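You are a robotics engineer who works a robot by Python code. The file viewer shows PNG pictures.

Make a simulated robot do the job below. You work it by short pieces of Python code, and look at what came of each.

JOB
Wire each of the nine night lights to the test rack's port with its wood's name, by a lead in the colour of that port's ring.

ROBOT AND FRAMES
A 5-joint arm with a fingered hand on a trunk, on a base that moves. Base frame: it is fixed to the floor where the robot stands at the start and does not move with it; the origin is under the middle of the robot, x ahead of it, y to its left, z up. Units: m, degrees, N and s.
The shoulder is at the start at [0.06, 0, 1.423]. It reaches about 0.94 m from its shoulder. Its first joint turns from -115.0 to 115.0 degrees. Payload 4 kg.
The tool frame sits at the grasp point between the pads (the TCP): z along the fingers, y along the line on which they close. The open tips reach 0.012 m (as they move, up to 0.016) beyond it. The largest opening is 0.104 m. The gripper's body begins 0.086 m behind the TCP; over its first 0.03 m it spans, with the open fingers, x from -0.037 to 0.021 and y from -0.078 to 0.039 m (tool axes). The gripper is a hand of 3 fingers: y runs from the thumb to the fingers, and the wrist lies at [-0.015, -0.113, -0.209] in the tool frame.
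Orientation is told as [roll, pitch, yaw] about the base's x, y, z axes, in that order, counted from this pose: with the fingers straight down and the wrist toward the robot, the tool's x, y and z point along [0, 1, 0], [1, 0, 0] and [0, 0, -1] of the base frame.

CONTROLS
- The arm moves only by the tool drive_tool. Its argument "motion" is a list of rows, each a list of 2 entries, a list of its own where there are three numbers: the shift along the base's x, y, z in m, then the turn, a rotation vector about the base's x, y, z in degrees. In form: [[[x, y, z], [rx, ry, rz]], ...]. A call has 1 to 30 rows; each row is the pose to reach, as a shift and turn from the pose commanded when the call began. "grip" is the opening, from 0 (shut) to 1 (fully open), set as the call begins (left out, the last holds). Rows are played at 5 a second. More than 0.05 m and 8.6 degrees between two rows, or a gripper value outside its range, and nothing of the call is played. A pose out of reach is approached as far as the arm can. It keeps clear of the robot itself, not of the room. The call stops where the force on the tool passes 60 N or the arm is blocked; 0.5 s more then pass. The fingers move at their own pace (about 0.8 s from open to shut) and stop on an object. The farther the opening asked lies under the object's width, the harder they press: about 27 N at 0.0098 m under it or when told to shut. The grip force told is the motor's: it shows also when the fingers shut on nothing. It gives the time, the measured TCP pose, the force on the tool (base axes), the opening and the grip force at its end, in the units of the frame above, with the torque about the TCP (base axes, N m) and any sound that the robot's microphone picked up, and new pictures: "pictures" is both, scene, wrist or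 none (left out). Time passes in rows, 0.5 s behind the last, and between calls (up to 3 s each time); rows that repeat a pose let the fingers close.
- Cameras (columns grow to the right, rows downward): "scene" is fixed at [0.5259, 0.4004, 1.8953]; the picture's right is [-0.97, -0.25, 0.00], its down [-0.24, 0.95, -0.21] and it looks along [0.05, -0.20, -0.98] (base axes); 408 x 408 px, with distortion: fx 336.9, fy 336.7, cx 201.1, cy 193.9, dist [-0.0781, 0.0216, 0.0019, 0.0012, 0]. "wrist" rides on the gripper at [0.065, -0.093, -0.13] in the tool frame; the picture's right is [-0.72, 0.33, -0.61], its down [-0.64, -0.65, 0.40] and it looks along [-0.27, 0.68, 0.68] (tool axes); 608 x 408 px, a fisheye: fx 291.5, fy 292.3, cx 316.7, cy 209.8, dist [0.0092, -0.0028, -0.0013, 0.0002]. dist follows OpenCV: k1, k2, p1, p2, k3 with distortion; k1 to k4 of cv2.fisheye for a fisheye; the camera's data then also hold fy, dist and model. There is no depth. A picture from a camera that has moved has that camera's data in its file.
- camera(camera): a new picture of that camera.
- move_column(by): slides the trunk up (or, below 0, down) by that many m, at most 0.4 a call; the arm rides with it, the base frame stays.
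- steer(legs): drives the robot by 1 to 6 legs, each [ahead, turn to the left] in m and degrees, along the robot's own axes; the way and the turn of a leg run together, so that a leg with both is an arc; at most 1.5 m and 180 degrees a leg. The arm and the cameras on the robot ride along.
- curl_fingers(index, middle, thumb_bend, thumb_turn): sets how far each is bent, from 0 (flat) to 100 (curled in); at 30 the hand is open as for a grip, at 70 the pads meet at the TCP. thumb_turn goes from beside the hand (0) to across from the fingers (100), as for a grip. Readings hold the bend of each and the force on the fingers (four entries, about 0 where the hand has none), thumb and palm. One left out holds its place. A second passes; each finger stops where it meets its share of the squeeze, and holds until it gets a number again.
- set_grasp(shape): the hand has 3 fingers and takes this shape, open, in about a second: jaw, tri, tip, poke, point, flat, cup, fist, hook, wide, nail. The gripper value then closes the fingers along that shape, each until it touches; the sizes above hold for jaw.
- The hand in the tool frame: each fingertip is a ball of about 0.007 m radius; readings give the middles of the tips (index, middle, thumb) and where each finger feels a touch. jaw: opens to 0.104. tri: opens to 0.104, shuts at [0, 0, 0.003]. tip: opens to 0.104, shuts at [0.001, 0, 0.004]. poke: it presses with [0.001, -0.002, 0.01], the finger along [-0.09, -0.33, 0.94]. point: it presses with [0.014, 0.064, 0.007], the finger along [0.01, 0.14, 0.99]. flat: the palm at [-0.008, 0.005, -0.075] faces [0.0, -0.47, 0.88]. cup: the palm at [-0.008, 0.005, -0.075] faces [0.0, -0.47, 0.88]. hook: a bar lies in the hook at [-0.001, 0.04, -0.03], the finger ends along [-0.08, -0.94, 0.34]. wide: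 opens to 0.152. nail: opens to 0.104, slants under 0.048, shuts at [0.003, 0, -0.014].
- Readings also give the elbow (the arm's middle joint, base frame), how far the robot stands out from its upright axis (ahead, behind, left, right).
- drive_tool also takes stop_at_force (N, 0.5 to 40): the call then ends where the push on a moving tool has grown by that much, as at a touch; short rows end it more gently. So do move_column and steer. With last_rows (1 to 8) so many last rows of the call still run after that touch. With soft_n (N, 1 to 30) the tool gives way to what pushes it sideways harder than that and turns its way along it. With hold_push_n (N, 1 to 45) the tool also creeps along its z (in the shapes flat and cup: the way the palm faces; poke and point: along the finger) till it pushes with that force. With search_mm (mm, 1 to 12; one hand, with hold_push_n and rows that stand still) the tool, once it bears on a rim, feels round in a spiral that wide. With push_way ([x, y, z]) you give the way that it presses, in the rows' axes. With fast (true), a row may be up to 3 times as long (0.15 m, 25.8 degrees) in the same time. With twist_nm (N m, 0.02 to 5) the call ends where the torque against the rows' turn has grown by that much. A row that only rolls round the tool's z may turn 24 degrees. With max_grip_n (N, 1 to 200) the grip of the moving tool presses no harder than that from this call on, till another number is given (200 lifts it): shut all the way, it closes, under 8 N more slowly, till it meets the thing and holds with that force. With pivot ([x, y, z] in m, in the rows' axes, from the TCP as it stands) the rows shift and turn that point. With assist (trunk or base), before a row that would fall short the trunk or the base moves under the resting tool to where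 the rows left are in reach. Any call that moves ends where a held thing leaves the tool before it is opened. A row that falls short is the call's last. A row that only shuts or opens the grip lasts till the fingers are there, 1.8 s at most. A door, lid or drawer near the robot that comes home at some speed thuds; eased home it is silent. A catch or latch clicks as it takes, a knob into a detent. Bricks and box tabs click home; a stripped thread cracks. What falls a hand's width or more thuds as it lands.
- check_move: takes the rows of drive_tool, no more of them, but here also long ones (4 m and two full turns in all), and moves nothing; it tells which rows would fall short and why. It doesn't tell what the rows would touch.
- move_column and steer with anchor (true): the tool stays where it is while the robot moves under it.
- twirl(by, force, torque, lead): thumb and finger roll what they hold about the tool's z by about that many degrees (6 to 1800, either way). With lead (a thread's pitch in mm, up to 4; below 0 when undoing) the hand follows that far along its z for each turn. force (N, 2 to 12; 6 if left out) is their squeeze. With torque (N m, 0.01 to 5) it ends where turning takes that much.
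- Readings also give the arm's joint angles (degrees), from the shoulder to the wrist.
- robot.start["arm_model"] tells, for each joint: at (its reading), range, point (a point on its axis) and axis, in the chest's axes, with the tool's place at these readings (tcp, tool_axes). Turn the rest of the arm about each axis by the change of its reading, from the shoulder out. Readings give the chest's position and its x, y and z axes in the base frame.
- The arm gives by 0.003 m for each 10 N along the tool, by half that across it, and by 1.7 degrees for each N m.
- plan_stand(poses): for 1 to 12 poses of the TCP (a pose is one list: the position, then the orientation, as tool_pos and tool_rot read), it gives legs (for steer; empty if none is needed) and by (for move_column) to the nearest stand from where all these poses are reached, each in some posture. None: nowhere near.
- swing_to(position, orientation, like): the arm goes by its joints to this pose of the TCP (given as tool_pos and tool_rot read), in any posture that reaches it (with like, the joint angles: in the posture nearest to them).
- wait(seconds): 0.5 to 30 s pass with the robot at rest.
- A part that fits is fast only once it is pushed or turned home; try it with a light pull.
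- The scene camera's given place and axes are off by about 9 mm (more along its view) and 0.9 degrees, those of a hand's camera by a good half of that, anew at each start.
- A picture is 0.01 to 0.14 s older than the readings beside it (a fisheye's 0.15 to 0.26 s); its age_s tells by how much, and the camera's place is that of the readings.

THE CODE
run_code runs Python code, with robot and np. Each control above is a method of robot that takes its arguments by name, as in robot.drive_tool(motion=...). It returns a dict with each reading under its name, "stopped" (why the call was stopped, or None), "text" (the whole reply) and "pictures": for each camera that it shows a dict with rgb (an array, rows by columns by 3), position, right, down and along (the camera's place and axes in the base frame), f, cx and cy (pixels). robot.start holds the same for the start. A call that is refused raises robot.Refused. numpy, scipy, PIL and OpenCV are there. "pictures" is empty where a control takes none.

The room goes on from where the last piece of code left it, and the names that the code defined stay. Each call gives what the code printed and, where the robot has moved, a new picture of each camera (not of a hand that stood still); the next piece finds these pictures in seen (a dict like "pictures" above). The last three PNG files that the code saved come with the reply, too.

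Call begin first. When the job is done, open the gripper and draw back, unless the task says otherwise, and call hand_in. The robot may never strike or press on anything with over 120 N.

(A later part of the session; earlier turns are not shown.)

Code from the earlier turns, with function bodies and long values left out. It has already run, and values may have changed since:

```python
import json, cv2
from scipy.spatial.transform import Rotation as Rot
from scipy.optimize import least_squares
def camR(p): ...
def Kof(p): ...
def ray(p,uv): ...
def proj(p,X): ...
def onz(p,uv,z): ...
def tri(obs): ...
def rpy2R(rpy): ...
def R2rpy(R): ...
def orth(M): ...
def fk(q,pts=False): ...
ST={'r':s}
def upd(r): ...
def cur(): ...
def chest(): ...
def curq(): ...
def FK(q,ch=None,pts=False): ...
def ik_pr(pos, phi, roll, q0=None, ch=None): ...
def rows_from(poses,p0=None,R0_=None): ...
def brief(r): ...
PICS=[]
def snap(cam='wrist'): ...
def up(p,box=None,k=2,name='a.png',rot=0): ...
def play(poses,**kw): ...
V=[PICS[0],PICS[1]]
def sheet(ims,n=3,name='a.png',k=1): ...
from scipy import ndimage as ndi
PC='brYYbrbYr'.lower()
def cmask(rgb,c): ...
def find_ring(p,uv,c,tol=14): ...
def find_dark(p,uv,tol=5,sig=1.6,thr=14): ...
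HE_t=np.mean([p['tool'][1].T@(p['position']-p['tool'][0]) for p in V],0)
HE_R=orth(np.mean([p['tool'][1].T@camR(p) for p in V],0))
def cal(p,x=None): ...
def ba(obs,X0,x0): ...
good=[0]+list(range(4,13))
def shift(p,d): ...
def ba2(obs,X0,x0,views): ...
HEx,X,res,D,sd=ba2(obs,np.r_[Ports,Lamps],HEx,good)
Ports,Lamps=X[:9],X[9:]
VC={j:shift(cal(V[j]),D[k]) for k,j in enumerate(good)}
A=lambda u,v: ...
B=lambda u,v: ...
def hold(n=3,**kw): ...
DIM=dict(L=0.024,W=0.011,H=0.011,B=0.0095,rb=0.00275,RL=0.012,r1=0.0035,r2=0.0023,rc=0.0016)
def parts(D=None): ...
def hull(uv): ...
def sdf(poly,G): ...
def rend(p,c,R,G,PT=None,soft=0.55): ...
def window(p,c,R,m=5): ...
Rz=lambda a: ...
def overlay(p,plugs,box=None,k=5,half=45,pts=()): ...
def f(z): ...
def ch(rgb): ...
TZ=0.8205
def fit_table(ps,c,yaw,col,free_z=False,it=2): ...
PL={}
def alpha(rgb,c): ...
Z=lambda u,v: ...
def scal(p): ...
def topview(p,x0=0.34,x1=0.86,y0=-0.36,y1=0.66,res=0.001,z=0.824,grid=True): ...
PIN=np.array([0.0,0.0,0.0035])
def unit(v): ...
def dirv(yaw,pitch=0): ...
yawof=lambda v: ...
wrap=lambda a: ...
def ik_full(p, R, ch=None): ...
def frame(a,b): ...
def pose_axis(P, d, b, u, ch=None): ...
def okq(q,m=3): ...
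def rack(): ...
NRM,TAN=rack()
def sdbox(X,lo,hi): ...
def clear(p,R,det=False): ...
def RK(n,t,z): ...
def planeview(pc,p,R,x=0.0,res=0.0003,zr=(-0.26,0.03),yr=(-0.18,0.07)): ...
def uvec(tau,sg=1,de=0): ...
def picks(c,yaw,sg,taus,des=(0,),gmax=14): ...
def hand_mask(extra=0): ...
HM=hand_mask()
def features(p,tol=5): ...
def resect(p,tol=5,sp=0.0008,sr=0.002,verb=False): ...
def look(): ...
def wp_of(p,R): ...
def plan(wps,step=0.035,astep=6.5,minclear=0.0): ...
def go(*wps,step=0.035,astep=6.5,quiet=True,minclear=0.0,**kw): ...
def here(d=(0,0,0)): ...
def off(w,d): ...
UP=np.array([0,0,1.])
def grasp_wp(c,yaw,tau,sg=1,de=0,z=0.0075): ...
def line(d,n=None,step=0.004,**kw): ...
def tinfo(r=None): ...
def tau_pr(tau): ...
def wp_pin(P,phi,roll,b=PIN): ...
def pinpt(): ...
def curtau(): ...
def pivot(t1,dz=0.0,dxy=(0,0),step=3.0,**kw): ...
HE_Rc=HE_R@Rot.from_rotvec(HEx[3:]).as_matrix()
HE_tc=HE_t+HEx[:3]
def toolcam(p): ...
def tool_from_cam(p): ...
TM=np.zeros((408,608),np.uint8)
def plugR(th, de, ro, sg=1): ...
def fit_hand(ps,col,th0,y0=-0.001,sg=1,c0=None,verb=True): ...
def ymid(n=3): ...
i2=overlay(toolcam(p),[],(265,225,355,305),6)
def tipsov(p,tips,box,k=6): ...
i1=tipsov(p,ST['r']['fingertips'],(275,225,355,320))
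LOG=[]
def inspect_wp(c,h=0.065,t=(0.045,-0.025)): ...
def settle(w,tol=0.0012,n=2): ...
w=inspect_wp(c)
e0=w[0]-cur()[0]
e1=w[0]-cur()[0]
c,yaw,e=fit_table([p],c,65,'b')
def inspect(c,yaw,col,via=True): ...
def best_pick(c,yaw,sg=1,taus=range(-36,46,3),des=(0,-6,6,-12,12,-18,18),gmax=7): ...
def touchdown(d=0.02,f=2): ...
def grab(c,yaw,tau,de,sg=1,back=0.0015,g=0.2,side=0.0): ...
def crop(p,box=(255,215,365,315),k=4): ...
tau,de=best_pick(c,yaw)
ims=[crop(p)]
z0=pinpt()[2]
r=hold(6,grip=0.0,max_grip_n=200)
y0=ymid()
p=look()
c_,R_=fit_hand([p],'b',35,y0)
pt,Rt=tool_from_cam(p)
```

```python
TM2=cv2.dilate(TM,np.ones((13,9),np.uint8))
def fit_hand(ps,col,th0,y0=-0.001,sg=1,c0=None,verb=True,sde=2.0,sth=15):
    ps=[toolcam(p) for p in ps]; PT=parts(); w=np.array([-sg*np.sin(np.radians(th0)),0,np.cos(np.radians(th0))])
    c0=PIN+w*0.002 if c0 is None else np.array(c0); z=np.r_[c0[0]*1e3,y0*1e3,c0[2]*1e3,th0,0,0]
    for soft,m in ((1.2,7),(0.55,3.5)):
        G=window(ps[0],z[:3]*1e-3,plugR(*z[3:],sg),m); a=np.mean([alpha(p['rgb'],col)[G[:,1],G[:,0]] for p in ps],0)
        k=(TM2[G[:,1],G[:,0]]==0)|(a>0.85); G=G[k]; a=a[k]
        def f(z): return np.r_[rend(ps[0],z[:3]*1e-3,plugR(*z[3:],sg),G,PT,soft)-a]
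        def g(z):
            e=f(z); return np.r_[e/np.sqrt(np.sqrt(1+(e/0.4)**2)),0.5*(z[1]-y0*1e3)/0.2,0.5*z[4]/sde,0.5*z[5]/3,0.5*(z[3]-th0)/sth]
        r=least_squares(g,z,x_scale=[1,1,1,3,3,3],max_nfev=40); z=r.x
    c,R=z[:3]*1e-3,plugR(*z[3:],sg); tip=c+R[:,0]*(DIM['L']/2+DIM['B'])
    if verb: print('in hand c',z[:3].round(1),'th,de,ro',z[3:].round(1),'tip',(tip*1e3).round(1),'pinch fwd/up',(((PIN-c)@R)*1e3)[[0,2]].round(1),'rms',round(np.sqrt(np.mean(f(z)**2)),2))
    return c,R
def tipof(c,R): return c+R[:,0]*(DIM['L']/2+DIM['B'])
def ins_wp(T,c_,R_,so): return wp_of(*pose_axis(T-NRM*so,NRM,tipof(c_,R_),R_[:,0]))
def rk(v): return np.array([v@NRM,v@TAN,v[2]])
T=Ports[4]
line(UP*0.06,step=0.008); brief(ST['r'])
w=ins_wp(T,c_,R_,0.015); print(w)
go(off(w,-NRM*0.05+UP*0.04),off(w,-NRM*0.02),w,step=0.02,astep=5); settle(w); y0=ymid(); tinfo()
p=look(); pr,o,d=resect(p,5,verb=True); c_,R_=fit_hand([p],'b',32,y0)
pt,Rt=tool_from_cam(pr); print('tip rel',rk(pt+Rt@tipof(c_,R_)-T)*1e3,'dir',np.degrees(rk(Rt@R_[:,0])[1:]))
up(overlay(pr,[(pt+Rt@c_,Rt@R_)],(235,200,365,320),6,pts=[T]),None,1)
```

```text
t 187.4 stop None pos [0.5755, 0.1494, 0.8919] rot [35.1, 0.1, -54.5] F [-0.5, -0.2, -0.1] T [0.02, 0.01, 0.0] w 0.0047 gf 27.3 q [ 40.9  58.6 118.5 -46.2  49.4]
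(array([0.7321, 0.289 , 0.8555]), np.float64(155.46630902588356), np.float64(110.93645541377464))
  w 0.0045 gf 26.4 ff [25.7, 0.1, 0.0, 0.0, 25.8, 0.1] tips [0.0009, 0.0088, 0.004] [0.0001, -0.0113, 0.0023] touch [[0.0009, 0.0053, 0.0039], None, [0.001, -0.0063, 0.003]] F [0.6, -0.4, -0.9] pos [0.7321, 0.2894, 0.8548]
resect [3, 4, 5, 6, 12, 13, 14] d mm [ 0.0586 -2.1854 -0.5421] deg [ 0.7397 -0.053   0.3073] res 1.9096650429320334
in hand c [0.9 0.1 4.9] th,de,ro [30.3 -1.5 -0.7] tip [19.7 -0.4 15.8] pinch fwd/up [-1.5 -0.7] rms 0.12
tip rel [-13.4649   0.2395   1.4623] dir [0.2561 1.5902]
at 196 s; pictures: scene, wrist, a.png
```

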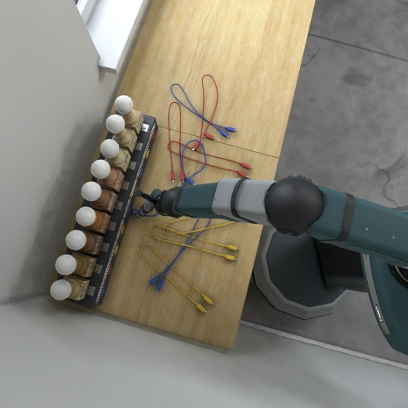

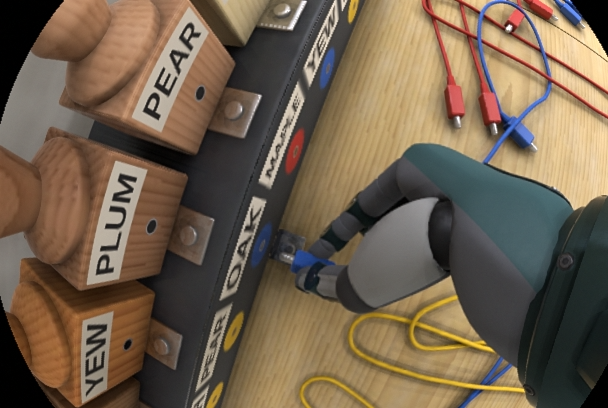

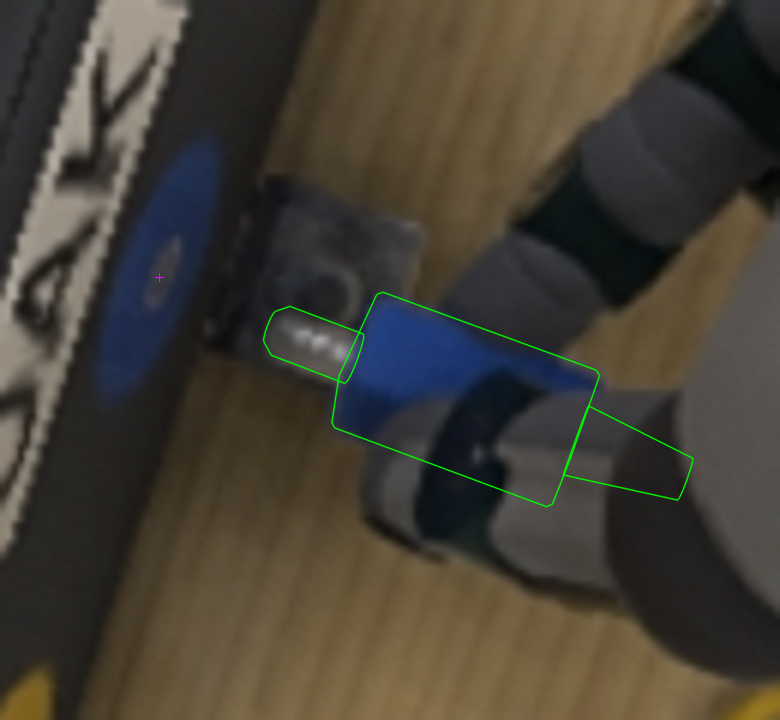

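```python
def patch(p,X,half,res=0.00025):
    a=np.arange(-half,half+res/2,res); Tn,Zz=np.meshgrid(-a,-a); W=X+Tn[...,None]*TAN+Zz[...,None]*UP
    uv=proj(p,W).astype(np.float32); inside=(uv[...,0]>1)&(uv[...,0]<606)&(uv[...,1]>1)&(uv[...,1]<406)
    return cv2.remap(p['rgb'],uv[...,0],uv[...,1],cv2.INTER_CUBIC),Tn,Zz,inside,uv
def ringval(rgb,c):
    f=rgb.astype(float); r,g,b=f[...,0],f[...,1],f[...,2]
    return {'b':b-r,'r':r-g,'y':g-b}[c]
RR=0.0147
def circ_fit(val,Tn,Zz,rad,sign,srch,nang=48,dr=0.003):
    res=abs(Tn[0,1]-Tn[0,0]); n=val.shape[0]; c0=(n-1)/2; sm=ndi.gaussian_filter(val,0.0004/res)
    ang=np.arange(nang)*2*np.pi/nang; cs=np.c_[np.cos(ang),np.sin(ang)]
    yy,xx=np.mgrid[:n,:n]; rr=np.hypot(xx-c0,yy-c0)*res; ker=((rr<rad)&(rr>rad-min(dr,rad))).astype(float); k2=((rr>rad)&(rr<rad+dr*0.7)).astype(float); ker=ker/ker.sum()-k2/k2.sum()
    sc=cv2.filter2D(sign*sm,-1,ker); sc[rr>srch]=-1e9; iy,ix=np.unravel_index(sc.argmax(),sc.shape); c=np.array([ix,iy],float); con=sc.max()
    if con<=0 or rr[iy,ix]>srch-res*1.5: return None
    ts=np.arange(max(rad-dr,0),rad+dr,res/2)/res
    for it in range(2):
        P=c+cs[:,None,:]*ts[None,:,None]; v=sign*ndi.map_coordinates(sm,[P[...,1],P[...,0]],order=1,mode='nearest')
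        hi=v[:,:3].mean(1); lo=v[:,-3:].mean(1); H,L=np.median(hi),np.median(lo)
        ok=(np.abs(hi-H)<0.35*(H-L))&(np.abs(lo-L)<0.35*(H-L))
        if ok.sum()<nang*0.55 or H-L<=0: return None
        re=ts[0]+np.clip((v-lo[:,None])/np.maximum(hi-lo,1e-6)[:,None],-0.2,1.2).mean(1)*(ts[-1]-ts[0])
        A=np.c_[cs,np.ones(nang),np.cos(2*ang),np.sin(2*ang)][ok]; A=np.r_[A,[[0,0,0,.7,0],[0,0,0,0,.7]]]; b=np.r_[re[ok],0,0]; x=np.linalg.lstsq(A,b,rcond=None)[0]; c=c+x[:2]
    return -(c[0]-c0)*res,-(c[1]-c0)*res,x[2]*res,con,ok.mean(),np.std(A@x-b)*res
USED=set()
def features(p,srch=0.005,dbg=False):
    o=[]; ims=[]
    for i,X in enumerate(np.r_[Ports,Lamps]):
        v=X-p['position']; dist=np.linalg.norm(v); uv=proj(p,X); gz=v@NRM/dist
        if gz<0.14 or not(5<uv[0]<603 and 5<uv[1]<403) or HM[int(uv[1]),int(uv[0])] or (i>=9 and i in USED): continue
        im,Tn,Zz,ins,_=patch(p,X,0.024 if i<9 else 0.012,0.0004 if i<9 else 0.0002)
        if ins.mean()<0.9: continue
        if i<9: r=circ_fit(ringval(im,PC[i]),Tn,Zz,RR,1,srch,dr=0.004)
        else: r=circ_fit(im[...,0].astype(float),Tn,Zz,0.003,-1,srch,dr=0.003)
        if dbg: print(i,None if r is None else np.round(np.array(r)*[1e3,1e3,1e3,1,1,1e3],2),round(gz,2)); ims.append(im)
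        if r is None or r[3]<12 or r[5]>0.0005 or abs(r[2]-(RR if i<9 else 0.003))>0.001: continue
        o.append((i,proj(p,X+r[0]*TAN+r[1]*UP)))
    return (o,ims) if dbg else o
def resect(p,tol=0.005,sp=0.0008,sr=0.002,verb=False):
    d=np.zeros(6); o=[]
    for it in range(2):
        o=features(shift(p,d),tol)
        if len(o)<2: break
        X=np.r_[Ports,Lamps][[i for i,_ in o]]; U=np.array([u for _,u in o])
        r=least_squares(lambda d:np.r_[(proj(shift(p,d),X)-U).ravel()/0.2,d[:3]/sp,d[3:]/sr],d,x_scale=0.001,loss='soft_l1',f_scale=2); d=r.x
    if verb and len(o)>=2: print('resect',[i for i,_ in o],'d mm',(d[:3]*1e3).round(1),'deg',np.degrees(d[3:]).round(2),'res',round(np.abs(r.fun[:-6]).max()*0.2,2))
    elif verb: print('resect: too few',len(o))
    return shift(p,d),o,d
o,ims=features(p,0.007,dbg=True); sheet(ims,9,k=1.5)
pr,o,d=resect(p,0.007,verb=True); print([(i,(proj(pr,np.r_[Ports,Lamps][i])-u).round(1)) for i,u in o])
_=features(VC[8],dbg=True)
```

```text
3 [-1.21  0.16 14.77 32.19  1.    0.06] 0.24
4 [-1.24  0.47 14.86 23.51  1.    0.09] 0.26
5 [-1.51 -1.12 14.85 42.83  1.    0.07] 0.27
6 [-1.97 -1.12 14.91 36.42  1.    0.12] 0.24
12 [-1.46  0.59  3.11 67.5   1.    0.07] 0.5
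13 [-1.01  0.33  3.03 60.81  1.    0.09] 0.59
14 [-0.99  0.17  3.28 70.51  1.    0.06] 0.59
resect [3, 4, 5, 6, 12, 13, 14] d mm [-0.2  0.5 -0.4] deg [ 0.13 -0.11  0.17] res 0.35
[(3, array([-0.2,  0. ])), (4, array([0.1, 0.2])), (5, array([-0.4,  0.1])), (6, array([-0. , -0.1])), (12, array([0.2, 0.1])), (13, array([ 0.1, -0.1])), (14, array([ 0. , -0.2]))]
0 [ 0.44 -0.1  14.85 33.63  1.    0.06] 0.66
1 [ 0.33 -0.18 14.91 40.02  1.    0.05] 0.71
2 [ 0.21 -0.24 14.9  46.09  1.    0.05] 0.76
3 [ 0.13 -0.38 14.91 53.74  1.    0.06] 0.8
6 [-0.24 -0.31 14.93 48.91  1.    0.05] 0.76
7 [-0.28 -0.22 14.86 60.35  1.    0.03] 0.71
9 [ 0.05  0.08  3.18 46.28  1.    0.03] 0.74
10 [ 0.23 -0.01  3.01 31.52  1.    0.06] 0.81
11 [ 0.16  0.06  2.67 33.08  1.    0.04] 0.87
12 [-0.03 -0.1   2.83 57.57  1.    0.06] 0.91
at 196 s; pictures: a.png
```

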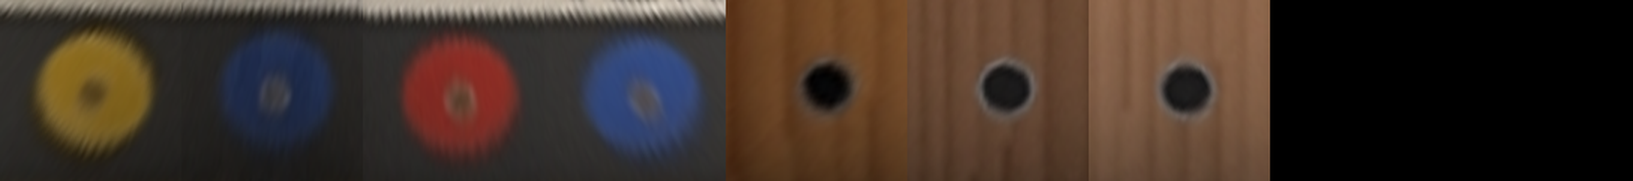

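```python
CV=[V[j] for j in good]+[PICS[-1]]
def refit(views):
    global HEx,Ports,Lamps,NRM,TAN,HE_Rc,HE_tc
    O=[resect(cal(v),0.007,0.002,0.005)[1] for v in views]; m=len(views)
    def pts(z):
        t=dirv(90+z[3]*1e3); n=dirv(z[3]*1e3); P=z[:3]+t*z[4]*np.arange(4,-5,-1)[:,None]; return np.r_[P,P+n*z[5]+t*z[6]+UP*z[7]]
    def f(z):
        X=pts(z[6:14]); D=z[14:].reshape(m,6)
        return np.concatenate([(proj(shift(cal(v,z[:6]),d),X[[i for i,_ in o]])-np.array([u for _,u in o])).ravel()/0.15 for v,o,d in zip(views,O,D) if o]+[z[:3]/0.004,z[3:6]/0.01,(D[:,:3]/0.0006).ravel(),(D[:,3:]/0.0016).ravel()])
    r=least_squares(f,np.r_[HEx,Ports[4],yawof(NRM)/1e3,0.0641,0.032,0,0.072,np.zeros(6*m)],loss='soft_l1',f_scale=2,x_scale=0.001)
    n=2*sum(len(o) for o in O); print(n//2,'res',r.fun[:n].std()*0.15,r.x[:14]*1e3)
    HEx=r.x[:6]; X=pts(r.x[6:14]); Ports,Lamps=X[:9],X[9:]; NRM,TAN=rack(); HE_Rc=HE_R@Rot.from_rotvec(HEx[3:]).as_matrix(); HE_tc=HE_t+HEx[:3]
refit(CV); T=Ports[4]
HAND={}
def measure(T,col,sg=1,ny=1,**kw):
    y=ymid(ny); HAND.setdefault('ys',[]).append(y); p=cal(snap()); pr,o,d=resect(p,0.006,verb=True)
    c_,R_=fit_hand([p],col,HAND['th'],np.mean(HAND['ys'][-6:]),sg,HAND.get('c'),**kw); HAND.update(c=c_,R=R_,p=pr)
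    pt,Rt=tool_from_cam(pr); HAND['tool']=(pt,Rt); rel=rk(pt+Rt@tipof(c_,R_)-T); HAND['rel']=rel
    print('tip rel',(rel*1e3).round(1),'dir',np.degrees(rk(Rt@R_[:,0])[1:]).round(1))
    return overlay(pr,[(pt+Rt@c_,Rt@R_)],(245,215,355,310),5,pts=[T])
def step_to(dp,dphi=0,droll=0,n=None,extra=1,**kw):
    w=here(); q=curq(); p0,R0_=FK(q); poses=[]; n=n or int(max(1,np.ceil(np.linalg.norm(dp)/0.004),np.ceil(np.hypot(dphi,droll)/2)))
    for i in range(1,n+1):
        q,e=ik_pr(p0+dp*i/n,w[1]+dphi*i/n,w[2]+droll*i/n,q); poses.append(FK(q))
    return upd(robot.drive_tool(motion=rows_from(poses+poses[-1:]*extra,p0,R0_),**kw))
def aim(T,so,bias=np.zeros(3)):
    a=ins_wp(T+bias,HAND['c'],HAND['R'],so); b=wp_of(*HAND['tool']); return step_to(a[0]-b[0],a[1]-b[1],a[2]-b[2])
HAND=dict(th=31,ys=[y0]); i1=measure(T,'b'); aim(T,0.004); i2=measure(T,'b'); sheet([i1,i2],2)
```

```text
111 res 0.07897120402661827 [  2.8845  -3.6149  -3.3976  -6.897  -12.8411   3.297  771.7436 290.3801 851.7159  -1.5571  64.0775  32.558    0.0269  72.1829]
resect [3, 4, 5, 6, 12, 13, 14] d mm [-0.   0.2  0.1] deg [0.08 0.03 0.01] res 0.2
in hand c [0.5 0.3 5.3] th,de,ro [30.9 -1.5 -0.7] tip [19.2 -0.3 16.5] pinch fwd/up [-1.4 -1.3] rms 0.12
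tip rel [-13.6   1.    1.2] dir [0.4 1.1]
resect [3, 4, 5, 6, 12, 13, 14] d mm [0.7 0.3 0.9] deg [ 0.08 -0.01 -0.02] res 0.08
in hand c [0.7 0.1 4.9] th,de,ro [31.  -0.6 -0.4] tip [19.3 -0.1 16.1] pinch fwd/up [-1.3 -0.9] rms 0.12
tip rel [-5.2  0.2 -0.4] dir [-0.6 -0.7]
at 198 s; pictures: scene, wrist, a.png
```

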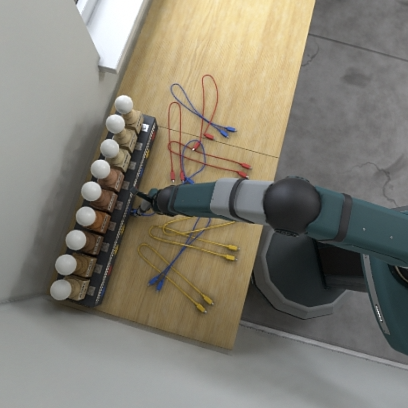

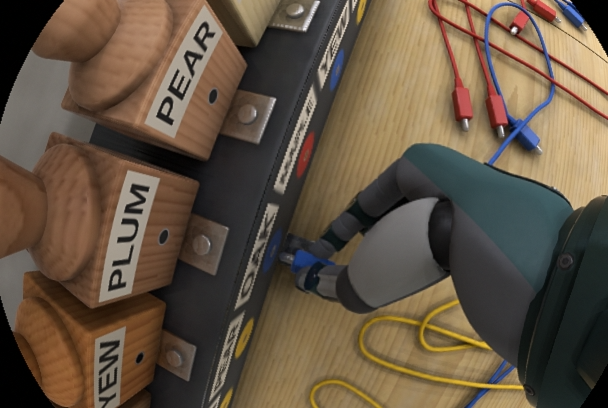

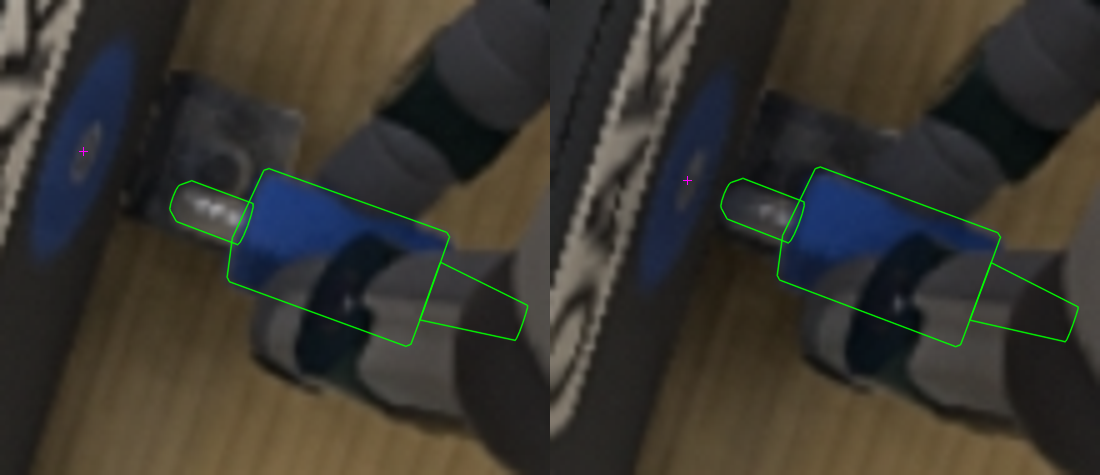

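```python
def push(d,f,step=0.001,**kw):
    p0=cur()[0]; r=line(NRM*d,step=step,stop_at_force=f,**kw); print('push',(rk(cur()[0]-p0)*1e3).round(1),'F',rk(np.array(r['ft_force'])).round(1),'stop' if r['stopped'] else 'full',[l for l in r['text'].split('\n') if 'sound' in l or 'click' in l or 'heard' in l]); return r
r=push(0.016,4); print(r['text']); i1=measure(T,'b'); sheet([i1],1)
```

```text
push [ 8.1 -0.7 -1.7] F [-2.3  1.8  1.8] stop []
t: 200.9
tool_pos: [0.7482, 0.2881, 0.8533]
tool_rot: [29.5, 42.0, -93.5]
ft_force: [-2.2, 1.9, 1.8]
ft_torque: [0.02, -0.02, 0.05]
width: 0.0045
grip_force: 27.2
shape: tip
bend: [68.0, 100.0, 67.0, 100.0]
finger forces: [25.1, 0.0, 0.0, 0.0, 26.5, 0.1]
fingertips: [[0.0009, 0.0088, 0.004], [-0.0082, -0.0019, -0.0589], [0.0012, -0.0112, 0.003]]
touch: [[0.0011, 0.0058, 0.0033], -, [0.0006, -0.0064, 0.0026]]
joint angles: [24.6, 73.6, 0.0, 70.1, 0.0, 13.2, 111.5]
elbow: [0.3892, 0.2659, 1.3225]
joints allow a turn about the tool's z of: [0.0, 0.0]
trunk travel left (down, up): [-0.776, 0.214]
robot x, y, heading: [-0.0004, 0.2522, 23.6]
stands out: [0.722, 0.286, 0.326, 0.329]
chest position: [-0.0006, 0.2497, 1.2619]
chest axes: [[0.9165, 0.4, 0.0002], [-0.4, 0.9165, -0.0001], [-0.0002, 0.0001, 1.0]]
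stopped in row 12: the force on the tool changed by as much as was asked; the commanded pose now lies on the row's line, as far along as the tool got
resect [3, 4, 5, 6, 12, 13, 14] d mm [ 1.4 -0.7 -0.3] deg [0.02 0.03 0.01] res 0.27
in hand c [0.9 0.  5.2] th,de,ro [32.4  0.9  0.3] tip [19.3  0.4 16.8] pinch fwd/up [-1.7 -0.9] rms 0.11
tip rel [ 3.1 -0.4 -1.7] dir [-0.8 -2.8]
at 201 s; pictures: scene, wrist, a.png
```

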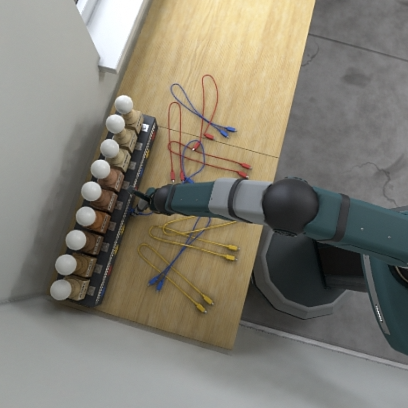

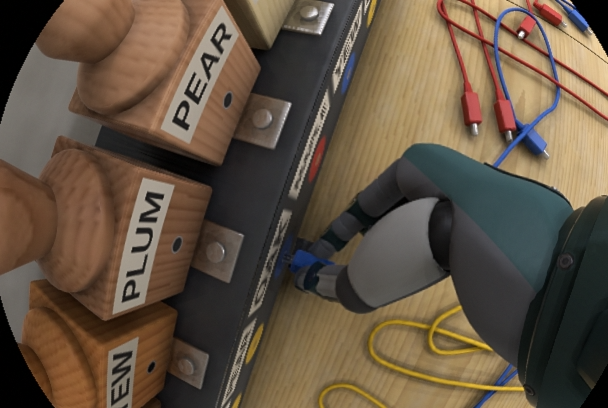

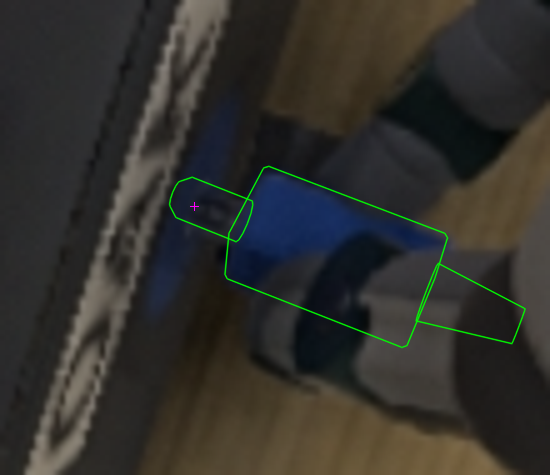

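```python
def force(n=3):
    r=upd(robot.wait(seconds=1.0)); return rk(np.array(r.get('mean force',r['ft_force'])))
print(force()); step_to(TAN*0.0005+UP*0.001); print(force(),rk(cur()[0]-T)*1e3)
r=push(0.009,9,step=0.0007); print(r['text']); print(force()); i1=measure(T,'b'); sheet([i1],1)
```

```text
[-1.2986  1.0351  0.97  ]
[-2.3661 -0.1744 -0.19  ] [-24.0863  -2.4355   3.1841]
push [ 2.5 -1.4 -0.9] F [-5.4 -0.9  0.1] stop []
t: 206.7
tool_pos: [0.7501, 0.2871, 0.854]
tool_rot: [29.2, 42.0, -93.7]
ft_force: [-5.4, -0.8, 0.1]
ft_torque: [0.0, -0.02, 0.01]
width: 0.0043
grip_force: 26.6
shape: tip
bend: [67.0, 100.0, 67.0, 100.0]
finger forces: [25.8, 0.0, 0.1, 0.1, 26.2, 0.1]
fingertips: [[0.0009, 0.0096, 0.0034], [-0.0082, -0.0019, -0.0589], [0.0001, -0.0099, 0.0029]]
touch: [[0.0007, 0.0062, 0.0039], -, [0.0, -0.0065, 0.0028]]
joint angles: [24.7, 73.9, 0.0, 69.2, 0.0, 13.9, 111.6]
elbow: [0.3919, 0.2667, 1.3217]
joints allow a turn about the tool's z of: [0.0, 0.0]
trunk travel left (down, up): [-0.776, 0.214]
robot x, y, heading: [-0.0004, 0.2522, 23.6]
stands out: [0.722, 0.286, 0.326, 0.33]
chest position: [-0.0006, 0.2501, 1.2626]
chest axes: [[0.9165, 0.4, 0.0005], [-0.4, 0.9165, -0.0002], [-0.0005, 0.0, 1.0]]
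stopped in row 11: the force on the tool changed by as much as was asked; the commanded pose now lies on the row's line, as far along as the tool got
[-4.9811 -0.3955  0.95  ]
resect [5, 12, 13, 14] d mm [ 1.3  0.1 -0.4] deg [0.03 0.   0.  ] res 0.17
in hand c [0.3 0.  4.6] th,de,ro [34.   0.4  0.6] tip [18.4  0.2 16.8] pinch fwd/up [-0.9 -0.7] rms 0.12
tip rel [ 4.5 -0.4 -1.5] dir [ 0.6 -3.8]
at 208 s; pictures: scene, wrist, a.png
```

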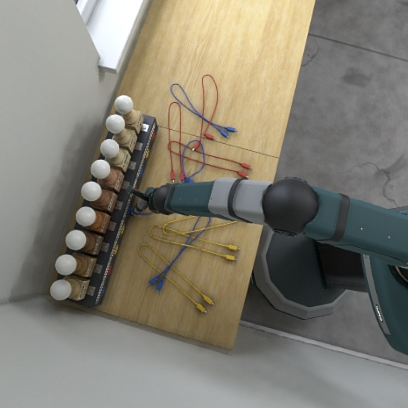

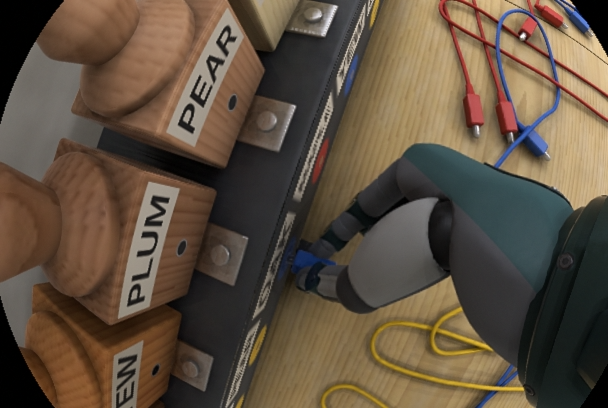

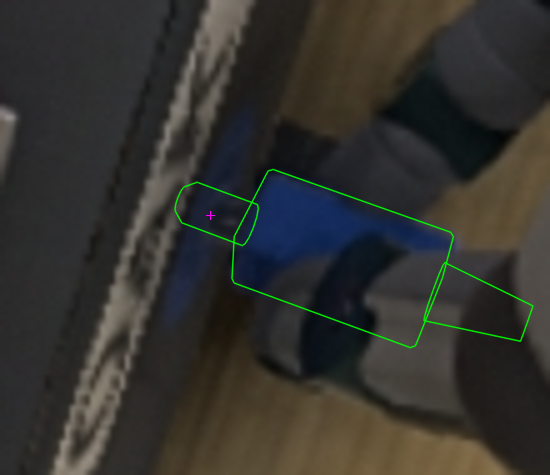

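```python
def press(f,n=10,**kw):
    p0=cur()[0]; r=hold(n,hold_push_n=f,push_way=NRM.tolist(),**kw); print('press',(rk(cur()[0]-p0)*1e3).round(1),'F',rk(np.array(r['ft_force'])).round(1),r['stopped'],[k+':'+str(r[k]) for k in r if k not in KEYS0]); return r
KEYS0=set(ST['r'].keys())|{'mean force','pictures','text','stopped'}
r=press(15); print(r['text'][-300:]); i1=measure(T,'b'); sheet([i1],1); tinfo()
```

```text
press [3.9 0.1 0.7] F [-8.6 -1.   0.9] None ["joints allow a turn about the tool's z of:[0.0, 0.0]", 'heard:snap']
he tool's z of: [0.0, 0.0]
trunk travel left (down, up): [-0.776, 0.214]
robot x, y, heading: [-0.0004, 0.2522, 23.6]
stands out: [0.727, 0.286, 0.326, 0.332]
chest position: [-0.0008, 0.2501, 1.2626]
chest axes: [[0.9166, 0.3999, 0.0006], [-0.3999, 0.9166, -0.0002], [-0.0007, 0.0, 1.0]]
heard: snap
resect [12, 13, 14] d mm [0.7 0.1 0.1] deg [-0.   -0.03 -0.  ] res 0.01
in hand c [ 1.1 -0.1  5. ] th,de,ro [29.8 -1.7  0.7] tip [20.  -0.7 15.8] pinch fwd/up [-1.7 -0.8] rms 0.18
tip rel [10.5 -0.9  0.8] dir [-0.5  0.8]
  w 0.0043 gf 26.7 ff [26.1, 0.0, 0.0, 0.1, 26.6, 0.0] tips [0.0009, 0.0096, 0.0034] [0.0001, -0.0099, 0.0029] touch [[0.0011, 0.006, 0.0044], None, [0.0005, -0.0066, 0.0031]] F [-8.9, 0.6, 1.5] pos [0.7539, 0.2871, 0.8547]
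at 211 s; pictures: scene, wrist, a.png
```

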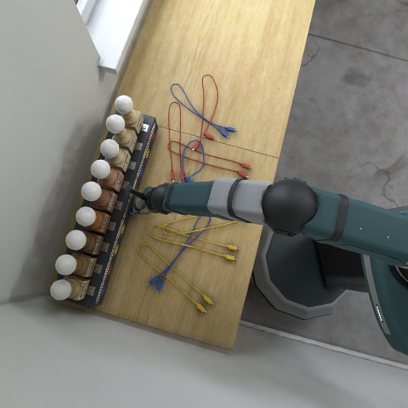

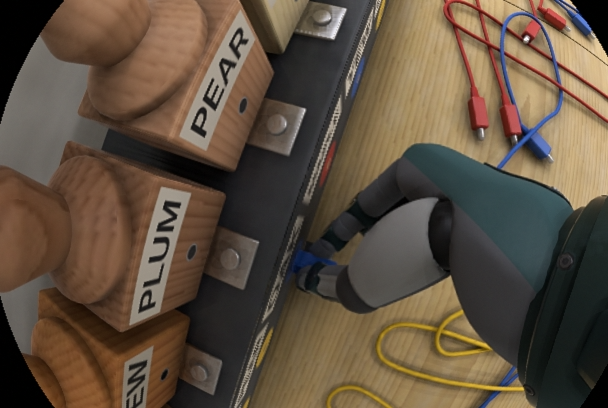

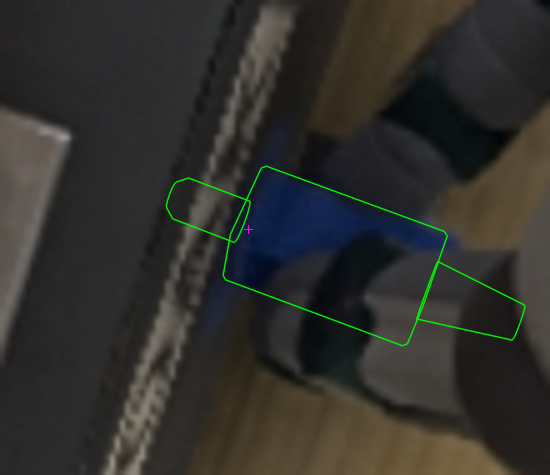

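```python
r=press(15,8)
def unload():
    for i in range(3):
        F=force()
        if abs(F[0])<1.8: break
        step_to(NRM*np.clip(F[0]*0.00035,-0.005,0.002))
    print('unloaded',F.round(1))
def release():
    hold(4,grip=0.21); z=cur()[1][:,2]; line(-z*0.03,step=0.006); go(here(-NRM*0.03+UP*0.03))
unload(); i1=measure(T,'b'); release(); tinfo()
def rackview(y,x=0.63,z=0.95,phi=130,roll=40): go((np.array([x,y,z]),phi,roll)); return look()
p=rackview(0.22); pr,o,d=resect(p,verb=True)
def seated(T,ro=0): 
    R=np.array([NRM,TAN,UP]).T@Rot.from_euler('x',ro,degrees=True).as_matrix(); return (T-NRM*DIM['L']/2,R)
sheet([i1,overlay(pr,[seated(T,45)],half=48,k=5)],2)
```

```text
press [ 2.6 -1.1  0.1] F [-14.1  -1.    3.3] None ["joints allow a turn about the tool's z of:[0.0, 0.0]"]
unloaded [-1.5 -0.5 -0. ]
resect [12, 13, 14] d mm [ 0.5 -0.4  0.3] deg [-0.03 -0.03  0.08] res 0.07
in hand c [ 2. -0.  6.] th,de,ro [28.4 -1.   0.8] tip [21.1 -0.4 16.3] pinch fwd/up [-3.  -1.2] rms 0.18
tip rel [10.6 -1.1  1.3] dir [-2.   1.4]
  w 0.0225 gf 0.1 ff [0.0, 0.0, 0.0, 0.0, 0.2, 0.1] tips [-0.0001, 0.0179, 0.0038] [0.0, -0.0185, 0.0033] touch None F [0.1, -0.8, 0.1] pos [0.7081, 0.2717, 0.9055]
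resect [1, 2, 3, 4, 5, 6, 10, 11, 12, 13, 14, 15, 16] d mm [-0.7  1.  -0.1] deg [0.04 0.04 0.1 ] res 0.2
at 225 s; pictures: scene, wrist, a.png
```

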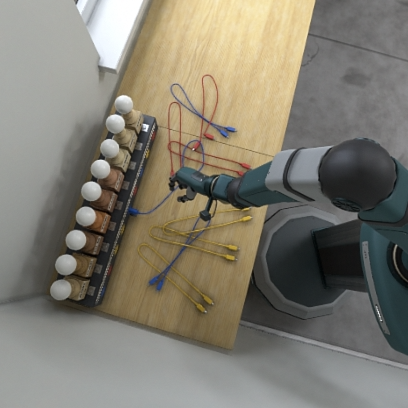

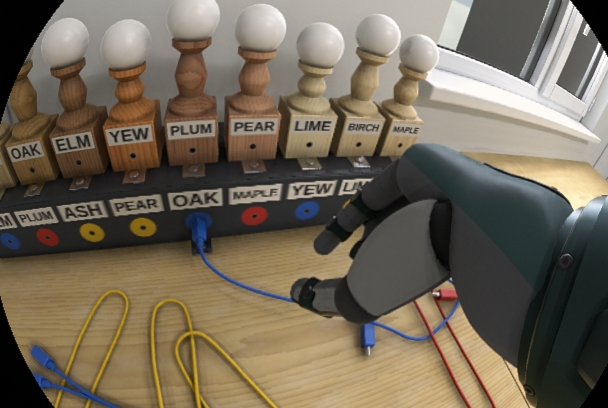

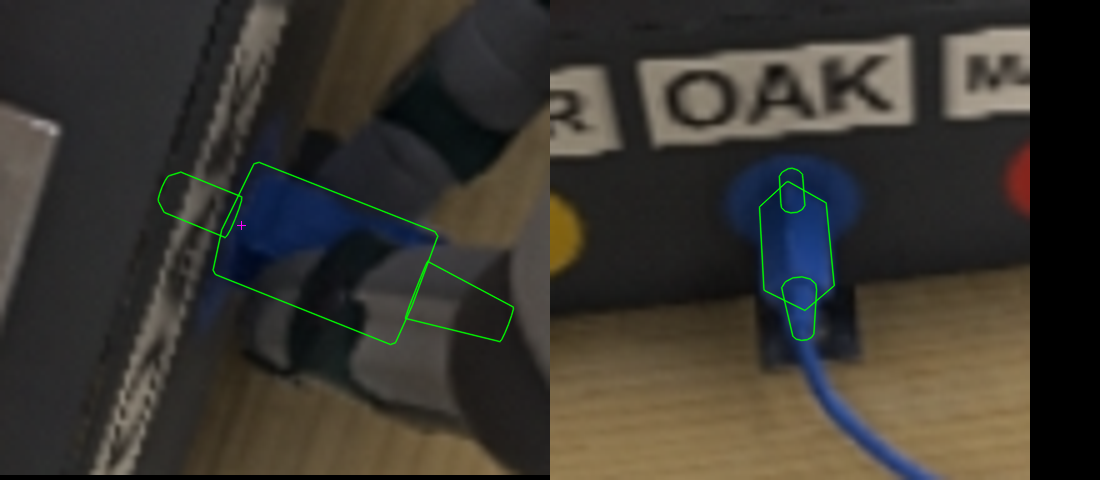

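```python
USED={4}
c,yaw,p=inspect(*PL['B1a'],'b'); c2,yaw2,e=fit_table([p],*PL['B1b'],'b'); print(c2,yaw2, (c2-c)@Rz(yaw))
best_pick(c,yaw); best_pick(c2,yaw2)
up(overlay(p,[(c,Rz(yaw)),(c2,Rz(yaw2))],half=70,k=4),None,1)
```

```text
plug [0.619  0.4895 0.8257] 78.3 rms 0.14
[0.6431 0.4797 0.8257] 56.2838693063141 [-0.0047 -0.0257  0.    ]
pick tau 24 de 0 gam -1.9 [  6.  69.  96. -26.  38.]
pick tau 45 de 6 gam -0.3 [  8.  75.  96. -46.  59.]
at 228 s; pictures: scene, wrist, a.png
```

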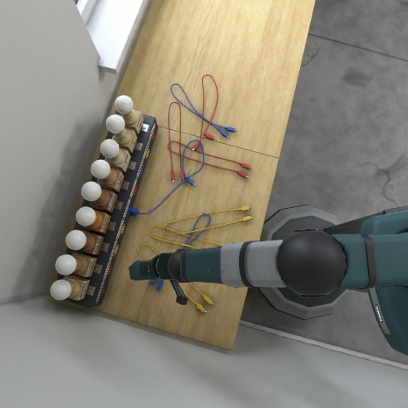

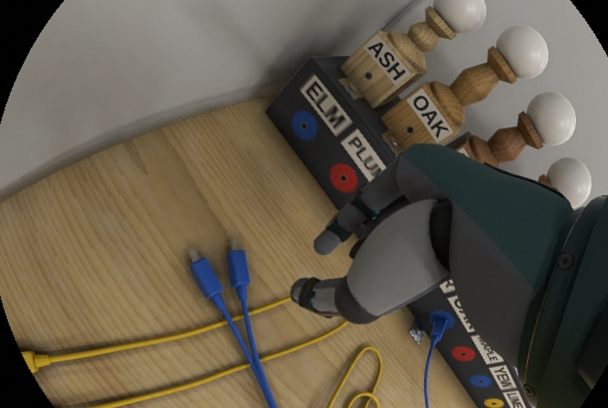

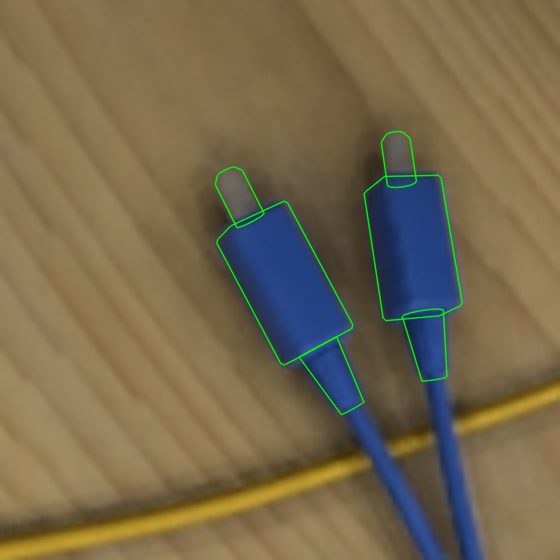

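```python
def take(col,t1=34,dxy=(0,0),lift=0.05):
    global HAND
    p=look(); ims=[crop(p)]
    line(UP*0.0006); hold(7,grip=0.0,max_grip_n=4); r=ST['r']; print('light',r['width'],r['finger forces'][0],r.get('touch'))
    if abs(curtau()-t1)>3: pivot(t1,0.0004,dxy); touchdown(0.005,1.5); line(UP*0.0005)
    p=look(); ims.append(crop(p)); t1=curtau()
    hold(6,grip=0.0,max_grip_n=200); r=line(UP*lift,step=0.008); y0=ymid(3); tinfo(); p=cal(snap())
    c_,R_=fit_hand([p],col,t1,y0); ims.append(overlay(toolcam(p),[(c_,R_)],(255,215,365,315),4))
    HAND=dict(th=np.degrees(np.arcsin(R_[2,0])),ys=[y0],c=c_,R=R_,col=col); return ims
def approach(T,via=(),z=0.04):
    w=ins_wp(T,HAND['c'],HAND['R'],0.015)
    r=go(*via,off(w,-NRM*0.05+UP*z),off(w,-NRM*0.02),w,step=0.02,astep=5); print('F',rk(np.array(r['ft_force'])).round(1)); hold(2)
    i1=measure(T,HAND['col'],ny=2); aim(T,0.005,UP*0.0005); i2=measure(T,HAND['col']); return [i1,i2]
h=grab(c,yaw,25,0,g=0.16,side=0.0018,back=0.001)
assert h<0.0105
ims=take('b',33); sheet(ims,3)
```

```text
touch h 9.6 xy err [ 0.5 -0.8] [None, None, [-0.0055, -0.0176, 0.0111]] True
light 0.0074 4.1 [[0.0018, 0.0054, 0.0038], None, [0.0002, -0.0052, 0.003]]
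  w 0.0053 gf 27.1 ff [24.5, 0.0, 0.0, 0.0, 24.5, 0.1] tips [0.0007, 0.0099, 0.0039] [0.0001, -0.01, 0.0021] touch [[0.0001, 0.0066, 0.0036], None, [-0.0008, -0.0049, 0.0033]] F [0.0, -0.5, -0.9] pos [0.6182, 0.4875, 0.8833]
in hand c [-1.4  0.9  7.2] th,de,ro [36.9 -0.5  0.4] tip [16.   0.6 20.3] pinch fwd/up [-1.1 -3.8] rms 0.11
at 244 s; pictures: scene, wrist, a.png
```

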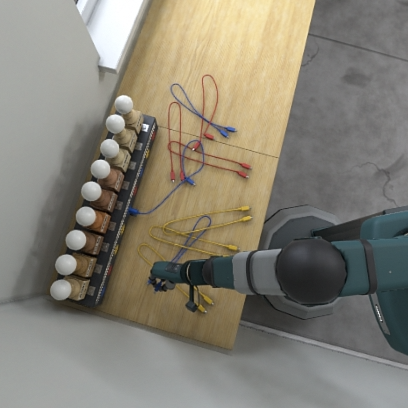

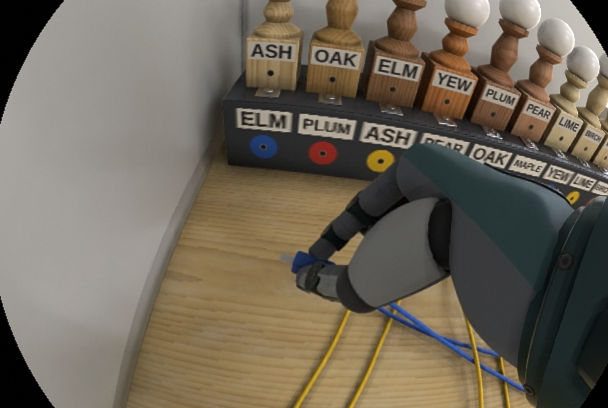

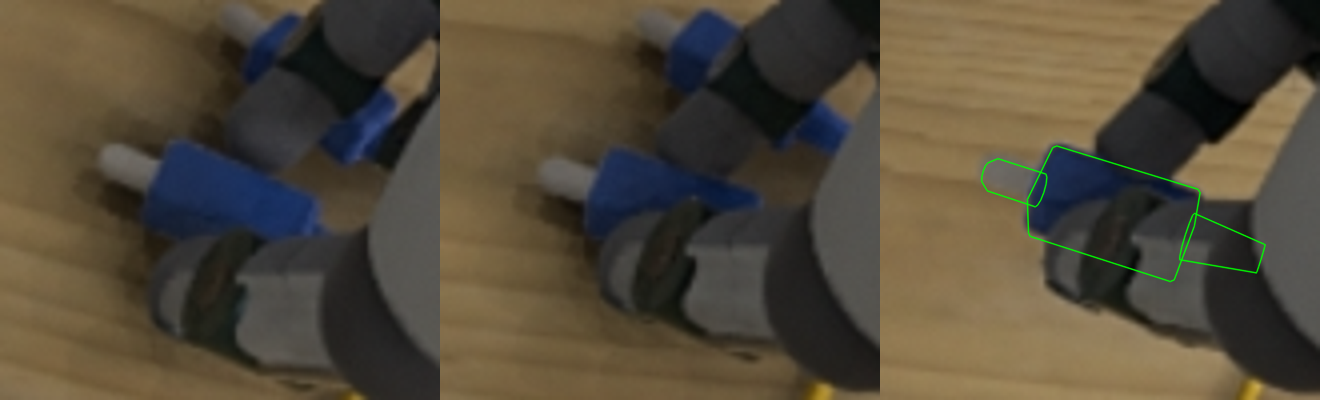

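```python
T=Ports[0]; ims=approach(T); sheet(ims,2); print(clear(*cur(),True))
```

```text
F [ 0.  -0.2 -0.8]
resect [0, 1, 2, 9, 10] d mm [ 0.  -1.   0.9] deg [0.03 0.03 0.05] res 0.23
in hand c [-1.2  1.2  7.1] th,de,ro [36.9 -1.   0.2] tip [16.2  0.8 20.2] pinch fwd/up [-1.2 -3.6] rms 0.1
tip rel [-14.8  -0.7   1.2] dir [0.3 0.3]
resect [0, 1, 2, 9, 10] d mm [0.4 0.1 1.3] deg [ 0.03 -0.01  0.05] res 0.33
in hand c [-1.1  1.2  7.3] th,de,ro [37.  -0.7  0.7] tip [16.2  0.9 20.3] pinch fwd/up [-1.3 -3.7] rms 0.1
tip rel [-4.5  0.9 -0.3] dir [-0.2 -0.6]
{'table': (np.float64(0.01), 0), 'rack': (np.float64(0.028), 0), 'lamps': (np.float64(0.063), 13), 'wall': (np.float64(0.072), 5)}
at 252 s; pictures: scene, wrist, a.png
```

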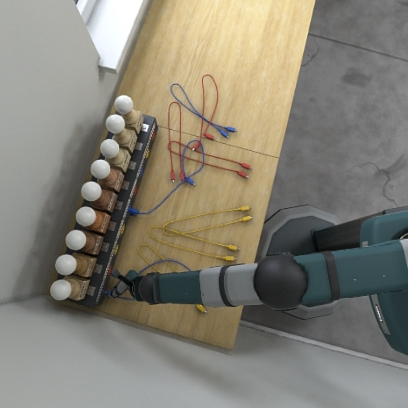

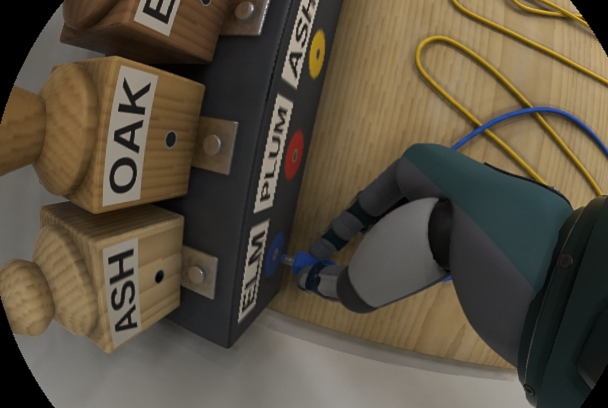

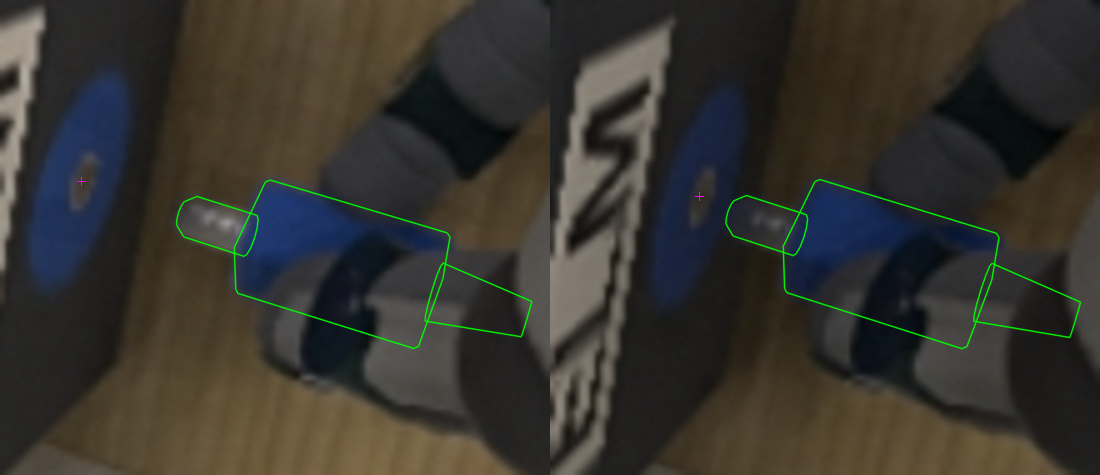

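```python
def trim(T,tol=0.0006,n=2):
    im=None
    for i in range(n):
        e=HAND['rel'][1:]-[0,0.0003]
        if np.linalg.norm(e)<tol: break
        step_to(-0.7*(TAN*e[0]+UP*e[1])); im=measure(T,HAND['col'])
    return im
def depth(T):
    p=look(); pr,o,d=resect(p,0.006); pt,Rt=tool_from_cam(pr); rel=rk(pt+Rt@tipof(HAND['c'],HAND['R'])-T); print('depth(rigid)',(rel*1e3).round(1),len(o))
    return rel,overlay(pr,[(pt+Rt@HAND['c'],Rt@HAND['R'])],(245,215,355,310),4,pts=[T])
def insert(T):
    trim(T); r=push(-HAND['rel'][0]+0.009,4); rel,i1=depth(T); ims=[i1]
    if rel[0]<0.0018: print('NOT IN'); return False,ims
    snapd=False
    for k in range(3):
        r=press(15,10); snapd|='snap' in str(r.get('heard'))
        if snapd and -rk(np.array(r['ft_force']))[0]>11: break
    rel,i2=depth(T); ims.append(i2)
    if not snapd: print('NO SNAP'); return False,ims
    unload(); release(); return True,ims
ok,ims=insert(T); print(ok)
if ok:
    p=rackview(0.42); pr,o,d=resect(p,verb=True); ims.append(overlay(pr,[seated(T,45)],half=48,k=4))
sheet(ims,3)
```

```text
resect [0, 1, 2, 9, 10] d mm [0.  0.1 0.3] deg [0.06 0.07 0.01] res 0.29
in hand c [-1.   1.   7.1] th,de,ro [36.9 -0.7  0.7] tip [16.3  0.8 20.1] pinch fwd/up [-1.3 -3.5] rms 0.1
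tip rel [-4.2 -0.1 -0.1] dir [-0.2 -0.4]
push [ 6.5 -0.3 -0.4] F [-1.6 -0.3 -1.6] stop []
depth(rigid) [ 2.6 -0.2 -0.5] 5
press [ 3.9  0.9 -0.1] F [-14.3  -0.4   0.1] None ["joints allow a turn about the tool's z of:[0.0, 0.0]"]
press [0.1 0.  0.1] F [-15.3  -1.5   0.6] None ["joints allow a turn about the tool's z of:[0.0, 0.0]"]
press [3.5 0.3 0.6] F [-14.2  -0.3   1.1] None ["joints allow a turn about the tool's z of:[0.0, 0.0]", 'heard:snap']
depth(rigid) [10.2 -0.2 -0.1] 4
unloaded [-1.5 -0.2  0.3]
True
resect [0, 1, 2, 9, 10, 11, 12] d mm [-0.3  0.   0.8] deg [-0.07 -0.04  0.07] res 0.2
at 276 s; pictures: scene, wrist, a.png
```

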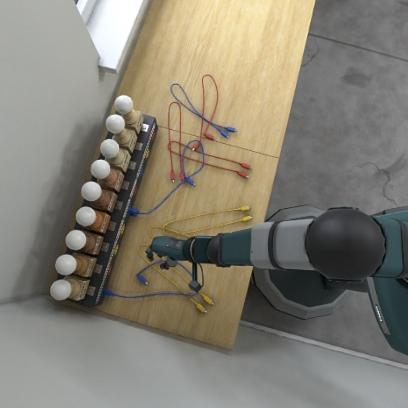

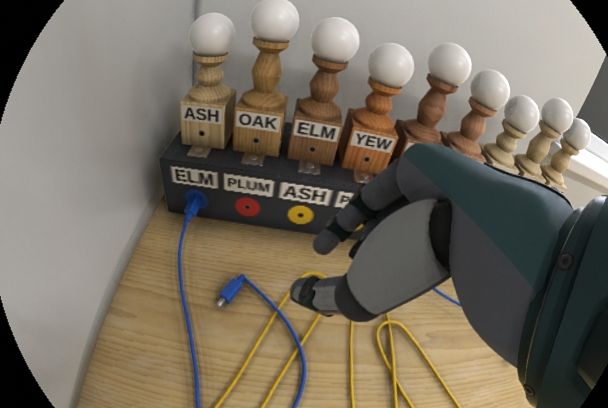

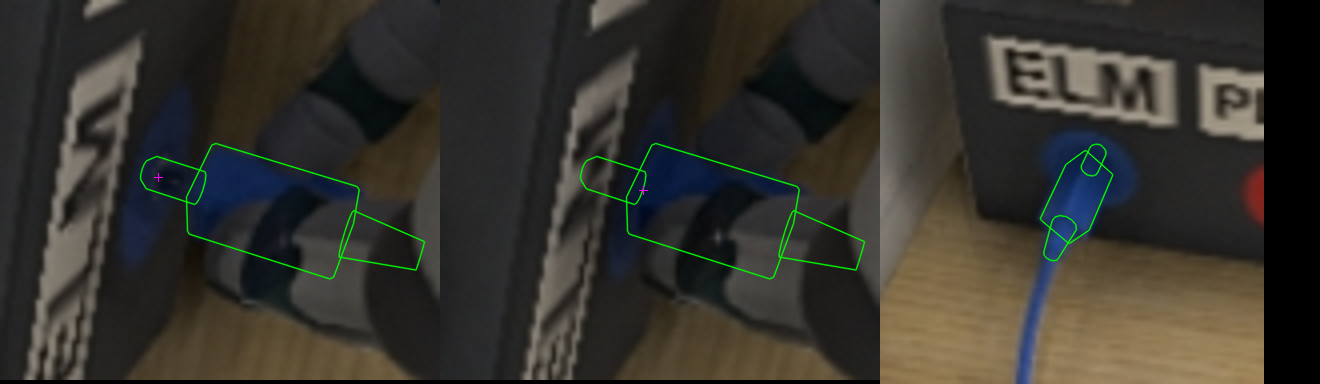

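```python
USED={4,0}
def park():
    w=here(); go(off(w,UP*max(0,0.97-w[0][2])),(np.array([0.40,0.05,0.99]),143,0),(np.array([0.16,-0.16,0.99]),143,0))
def survey(name='a.png'):
    park(); upd(robot.wait(seconds=0.5)); ps=scal(snap('scene')); up(topview(ps,res=0.0009),None,1,name); return ps
ps=survey()
```

```text
at 282 s; pictures: scene, wrist, a.png
```

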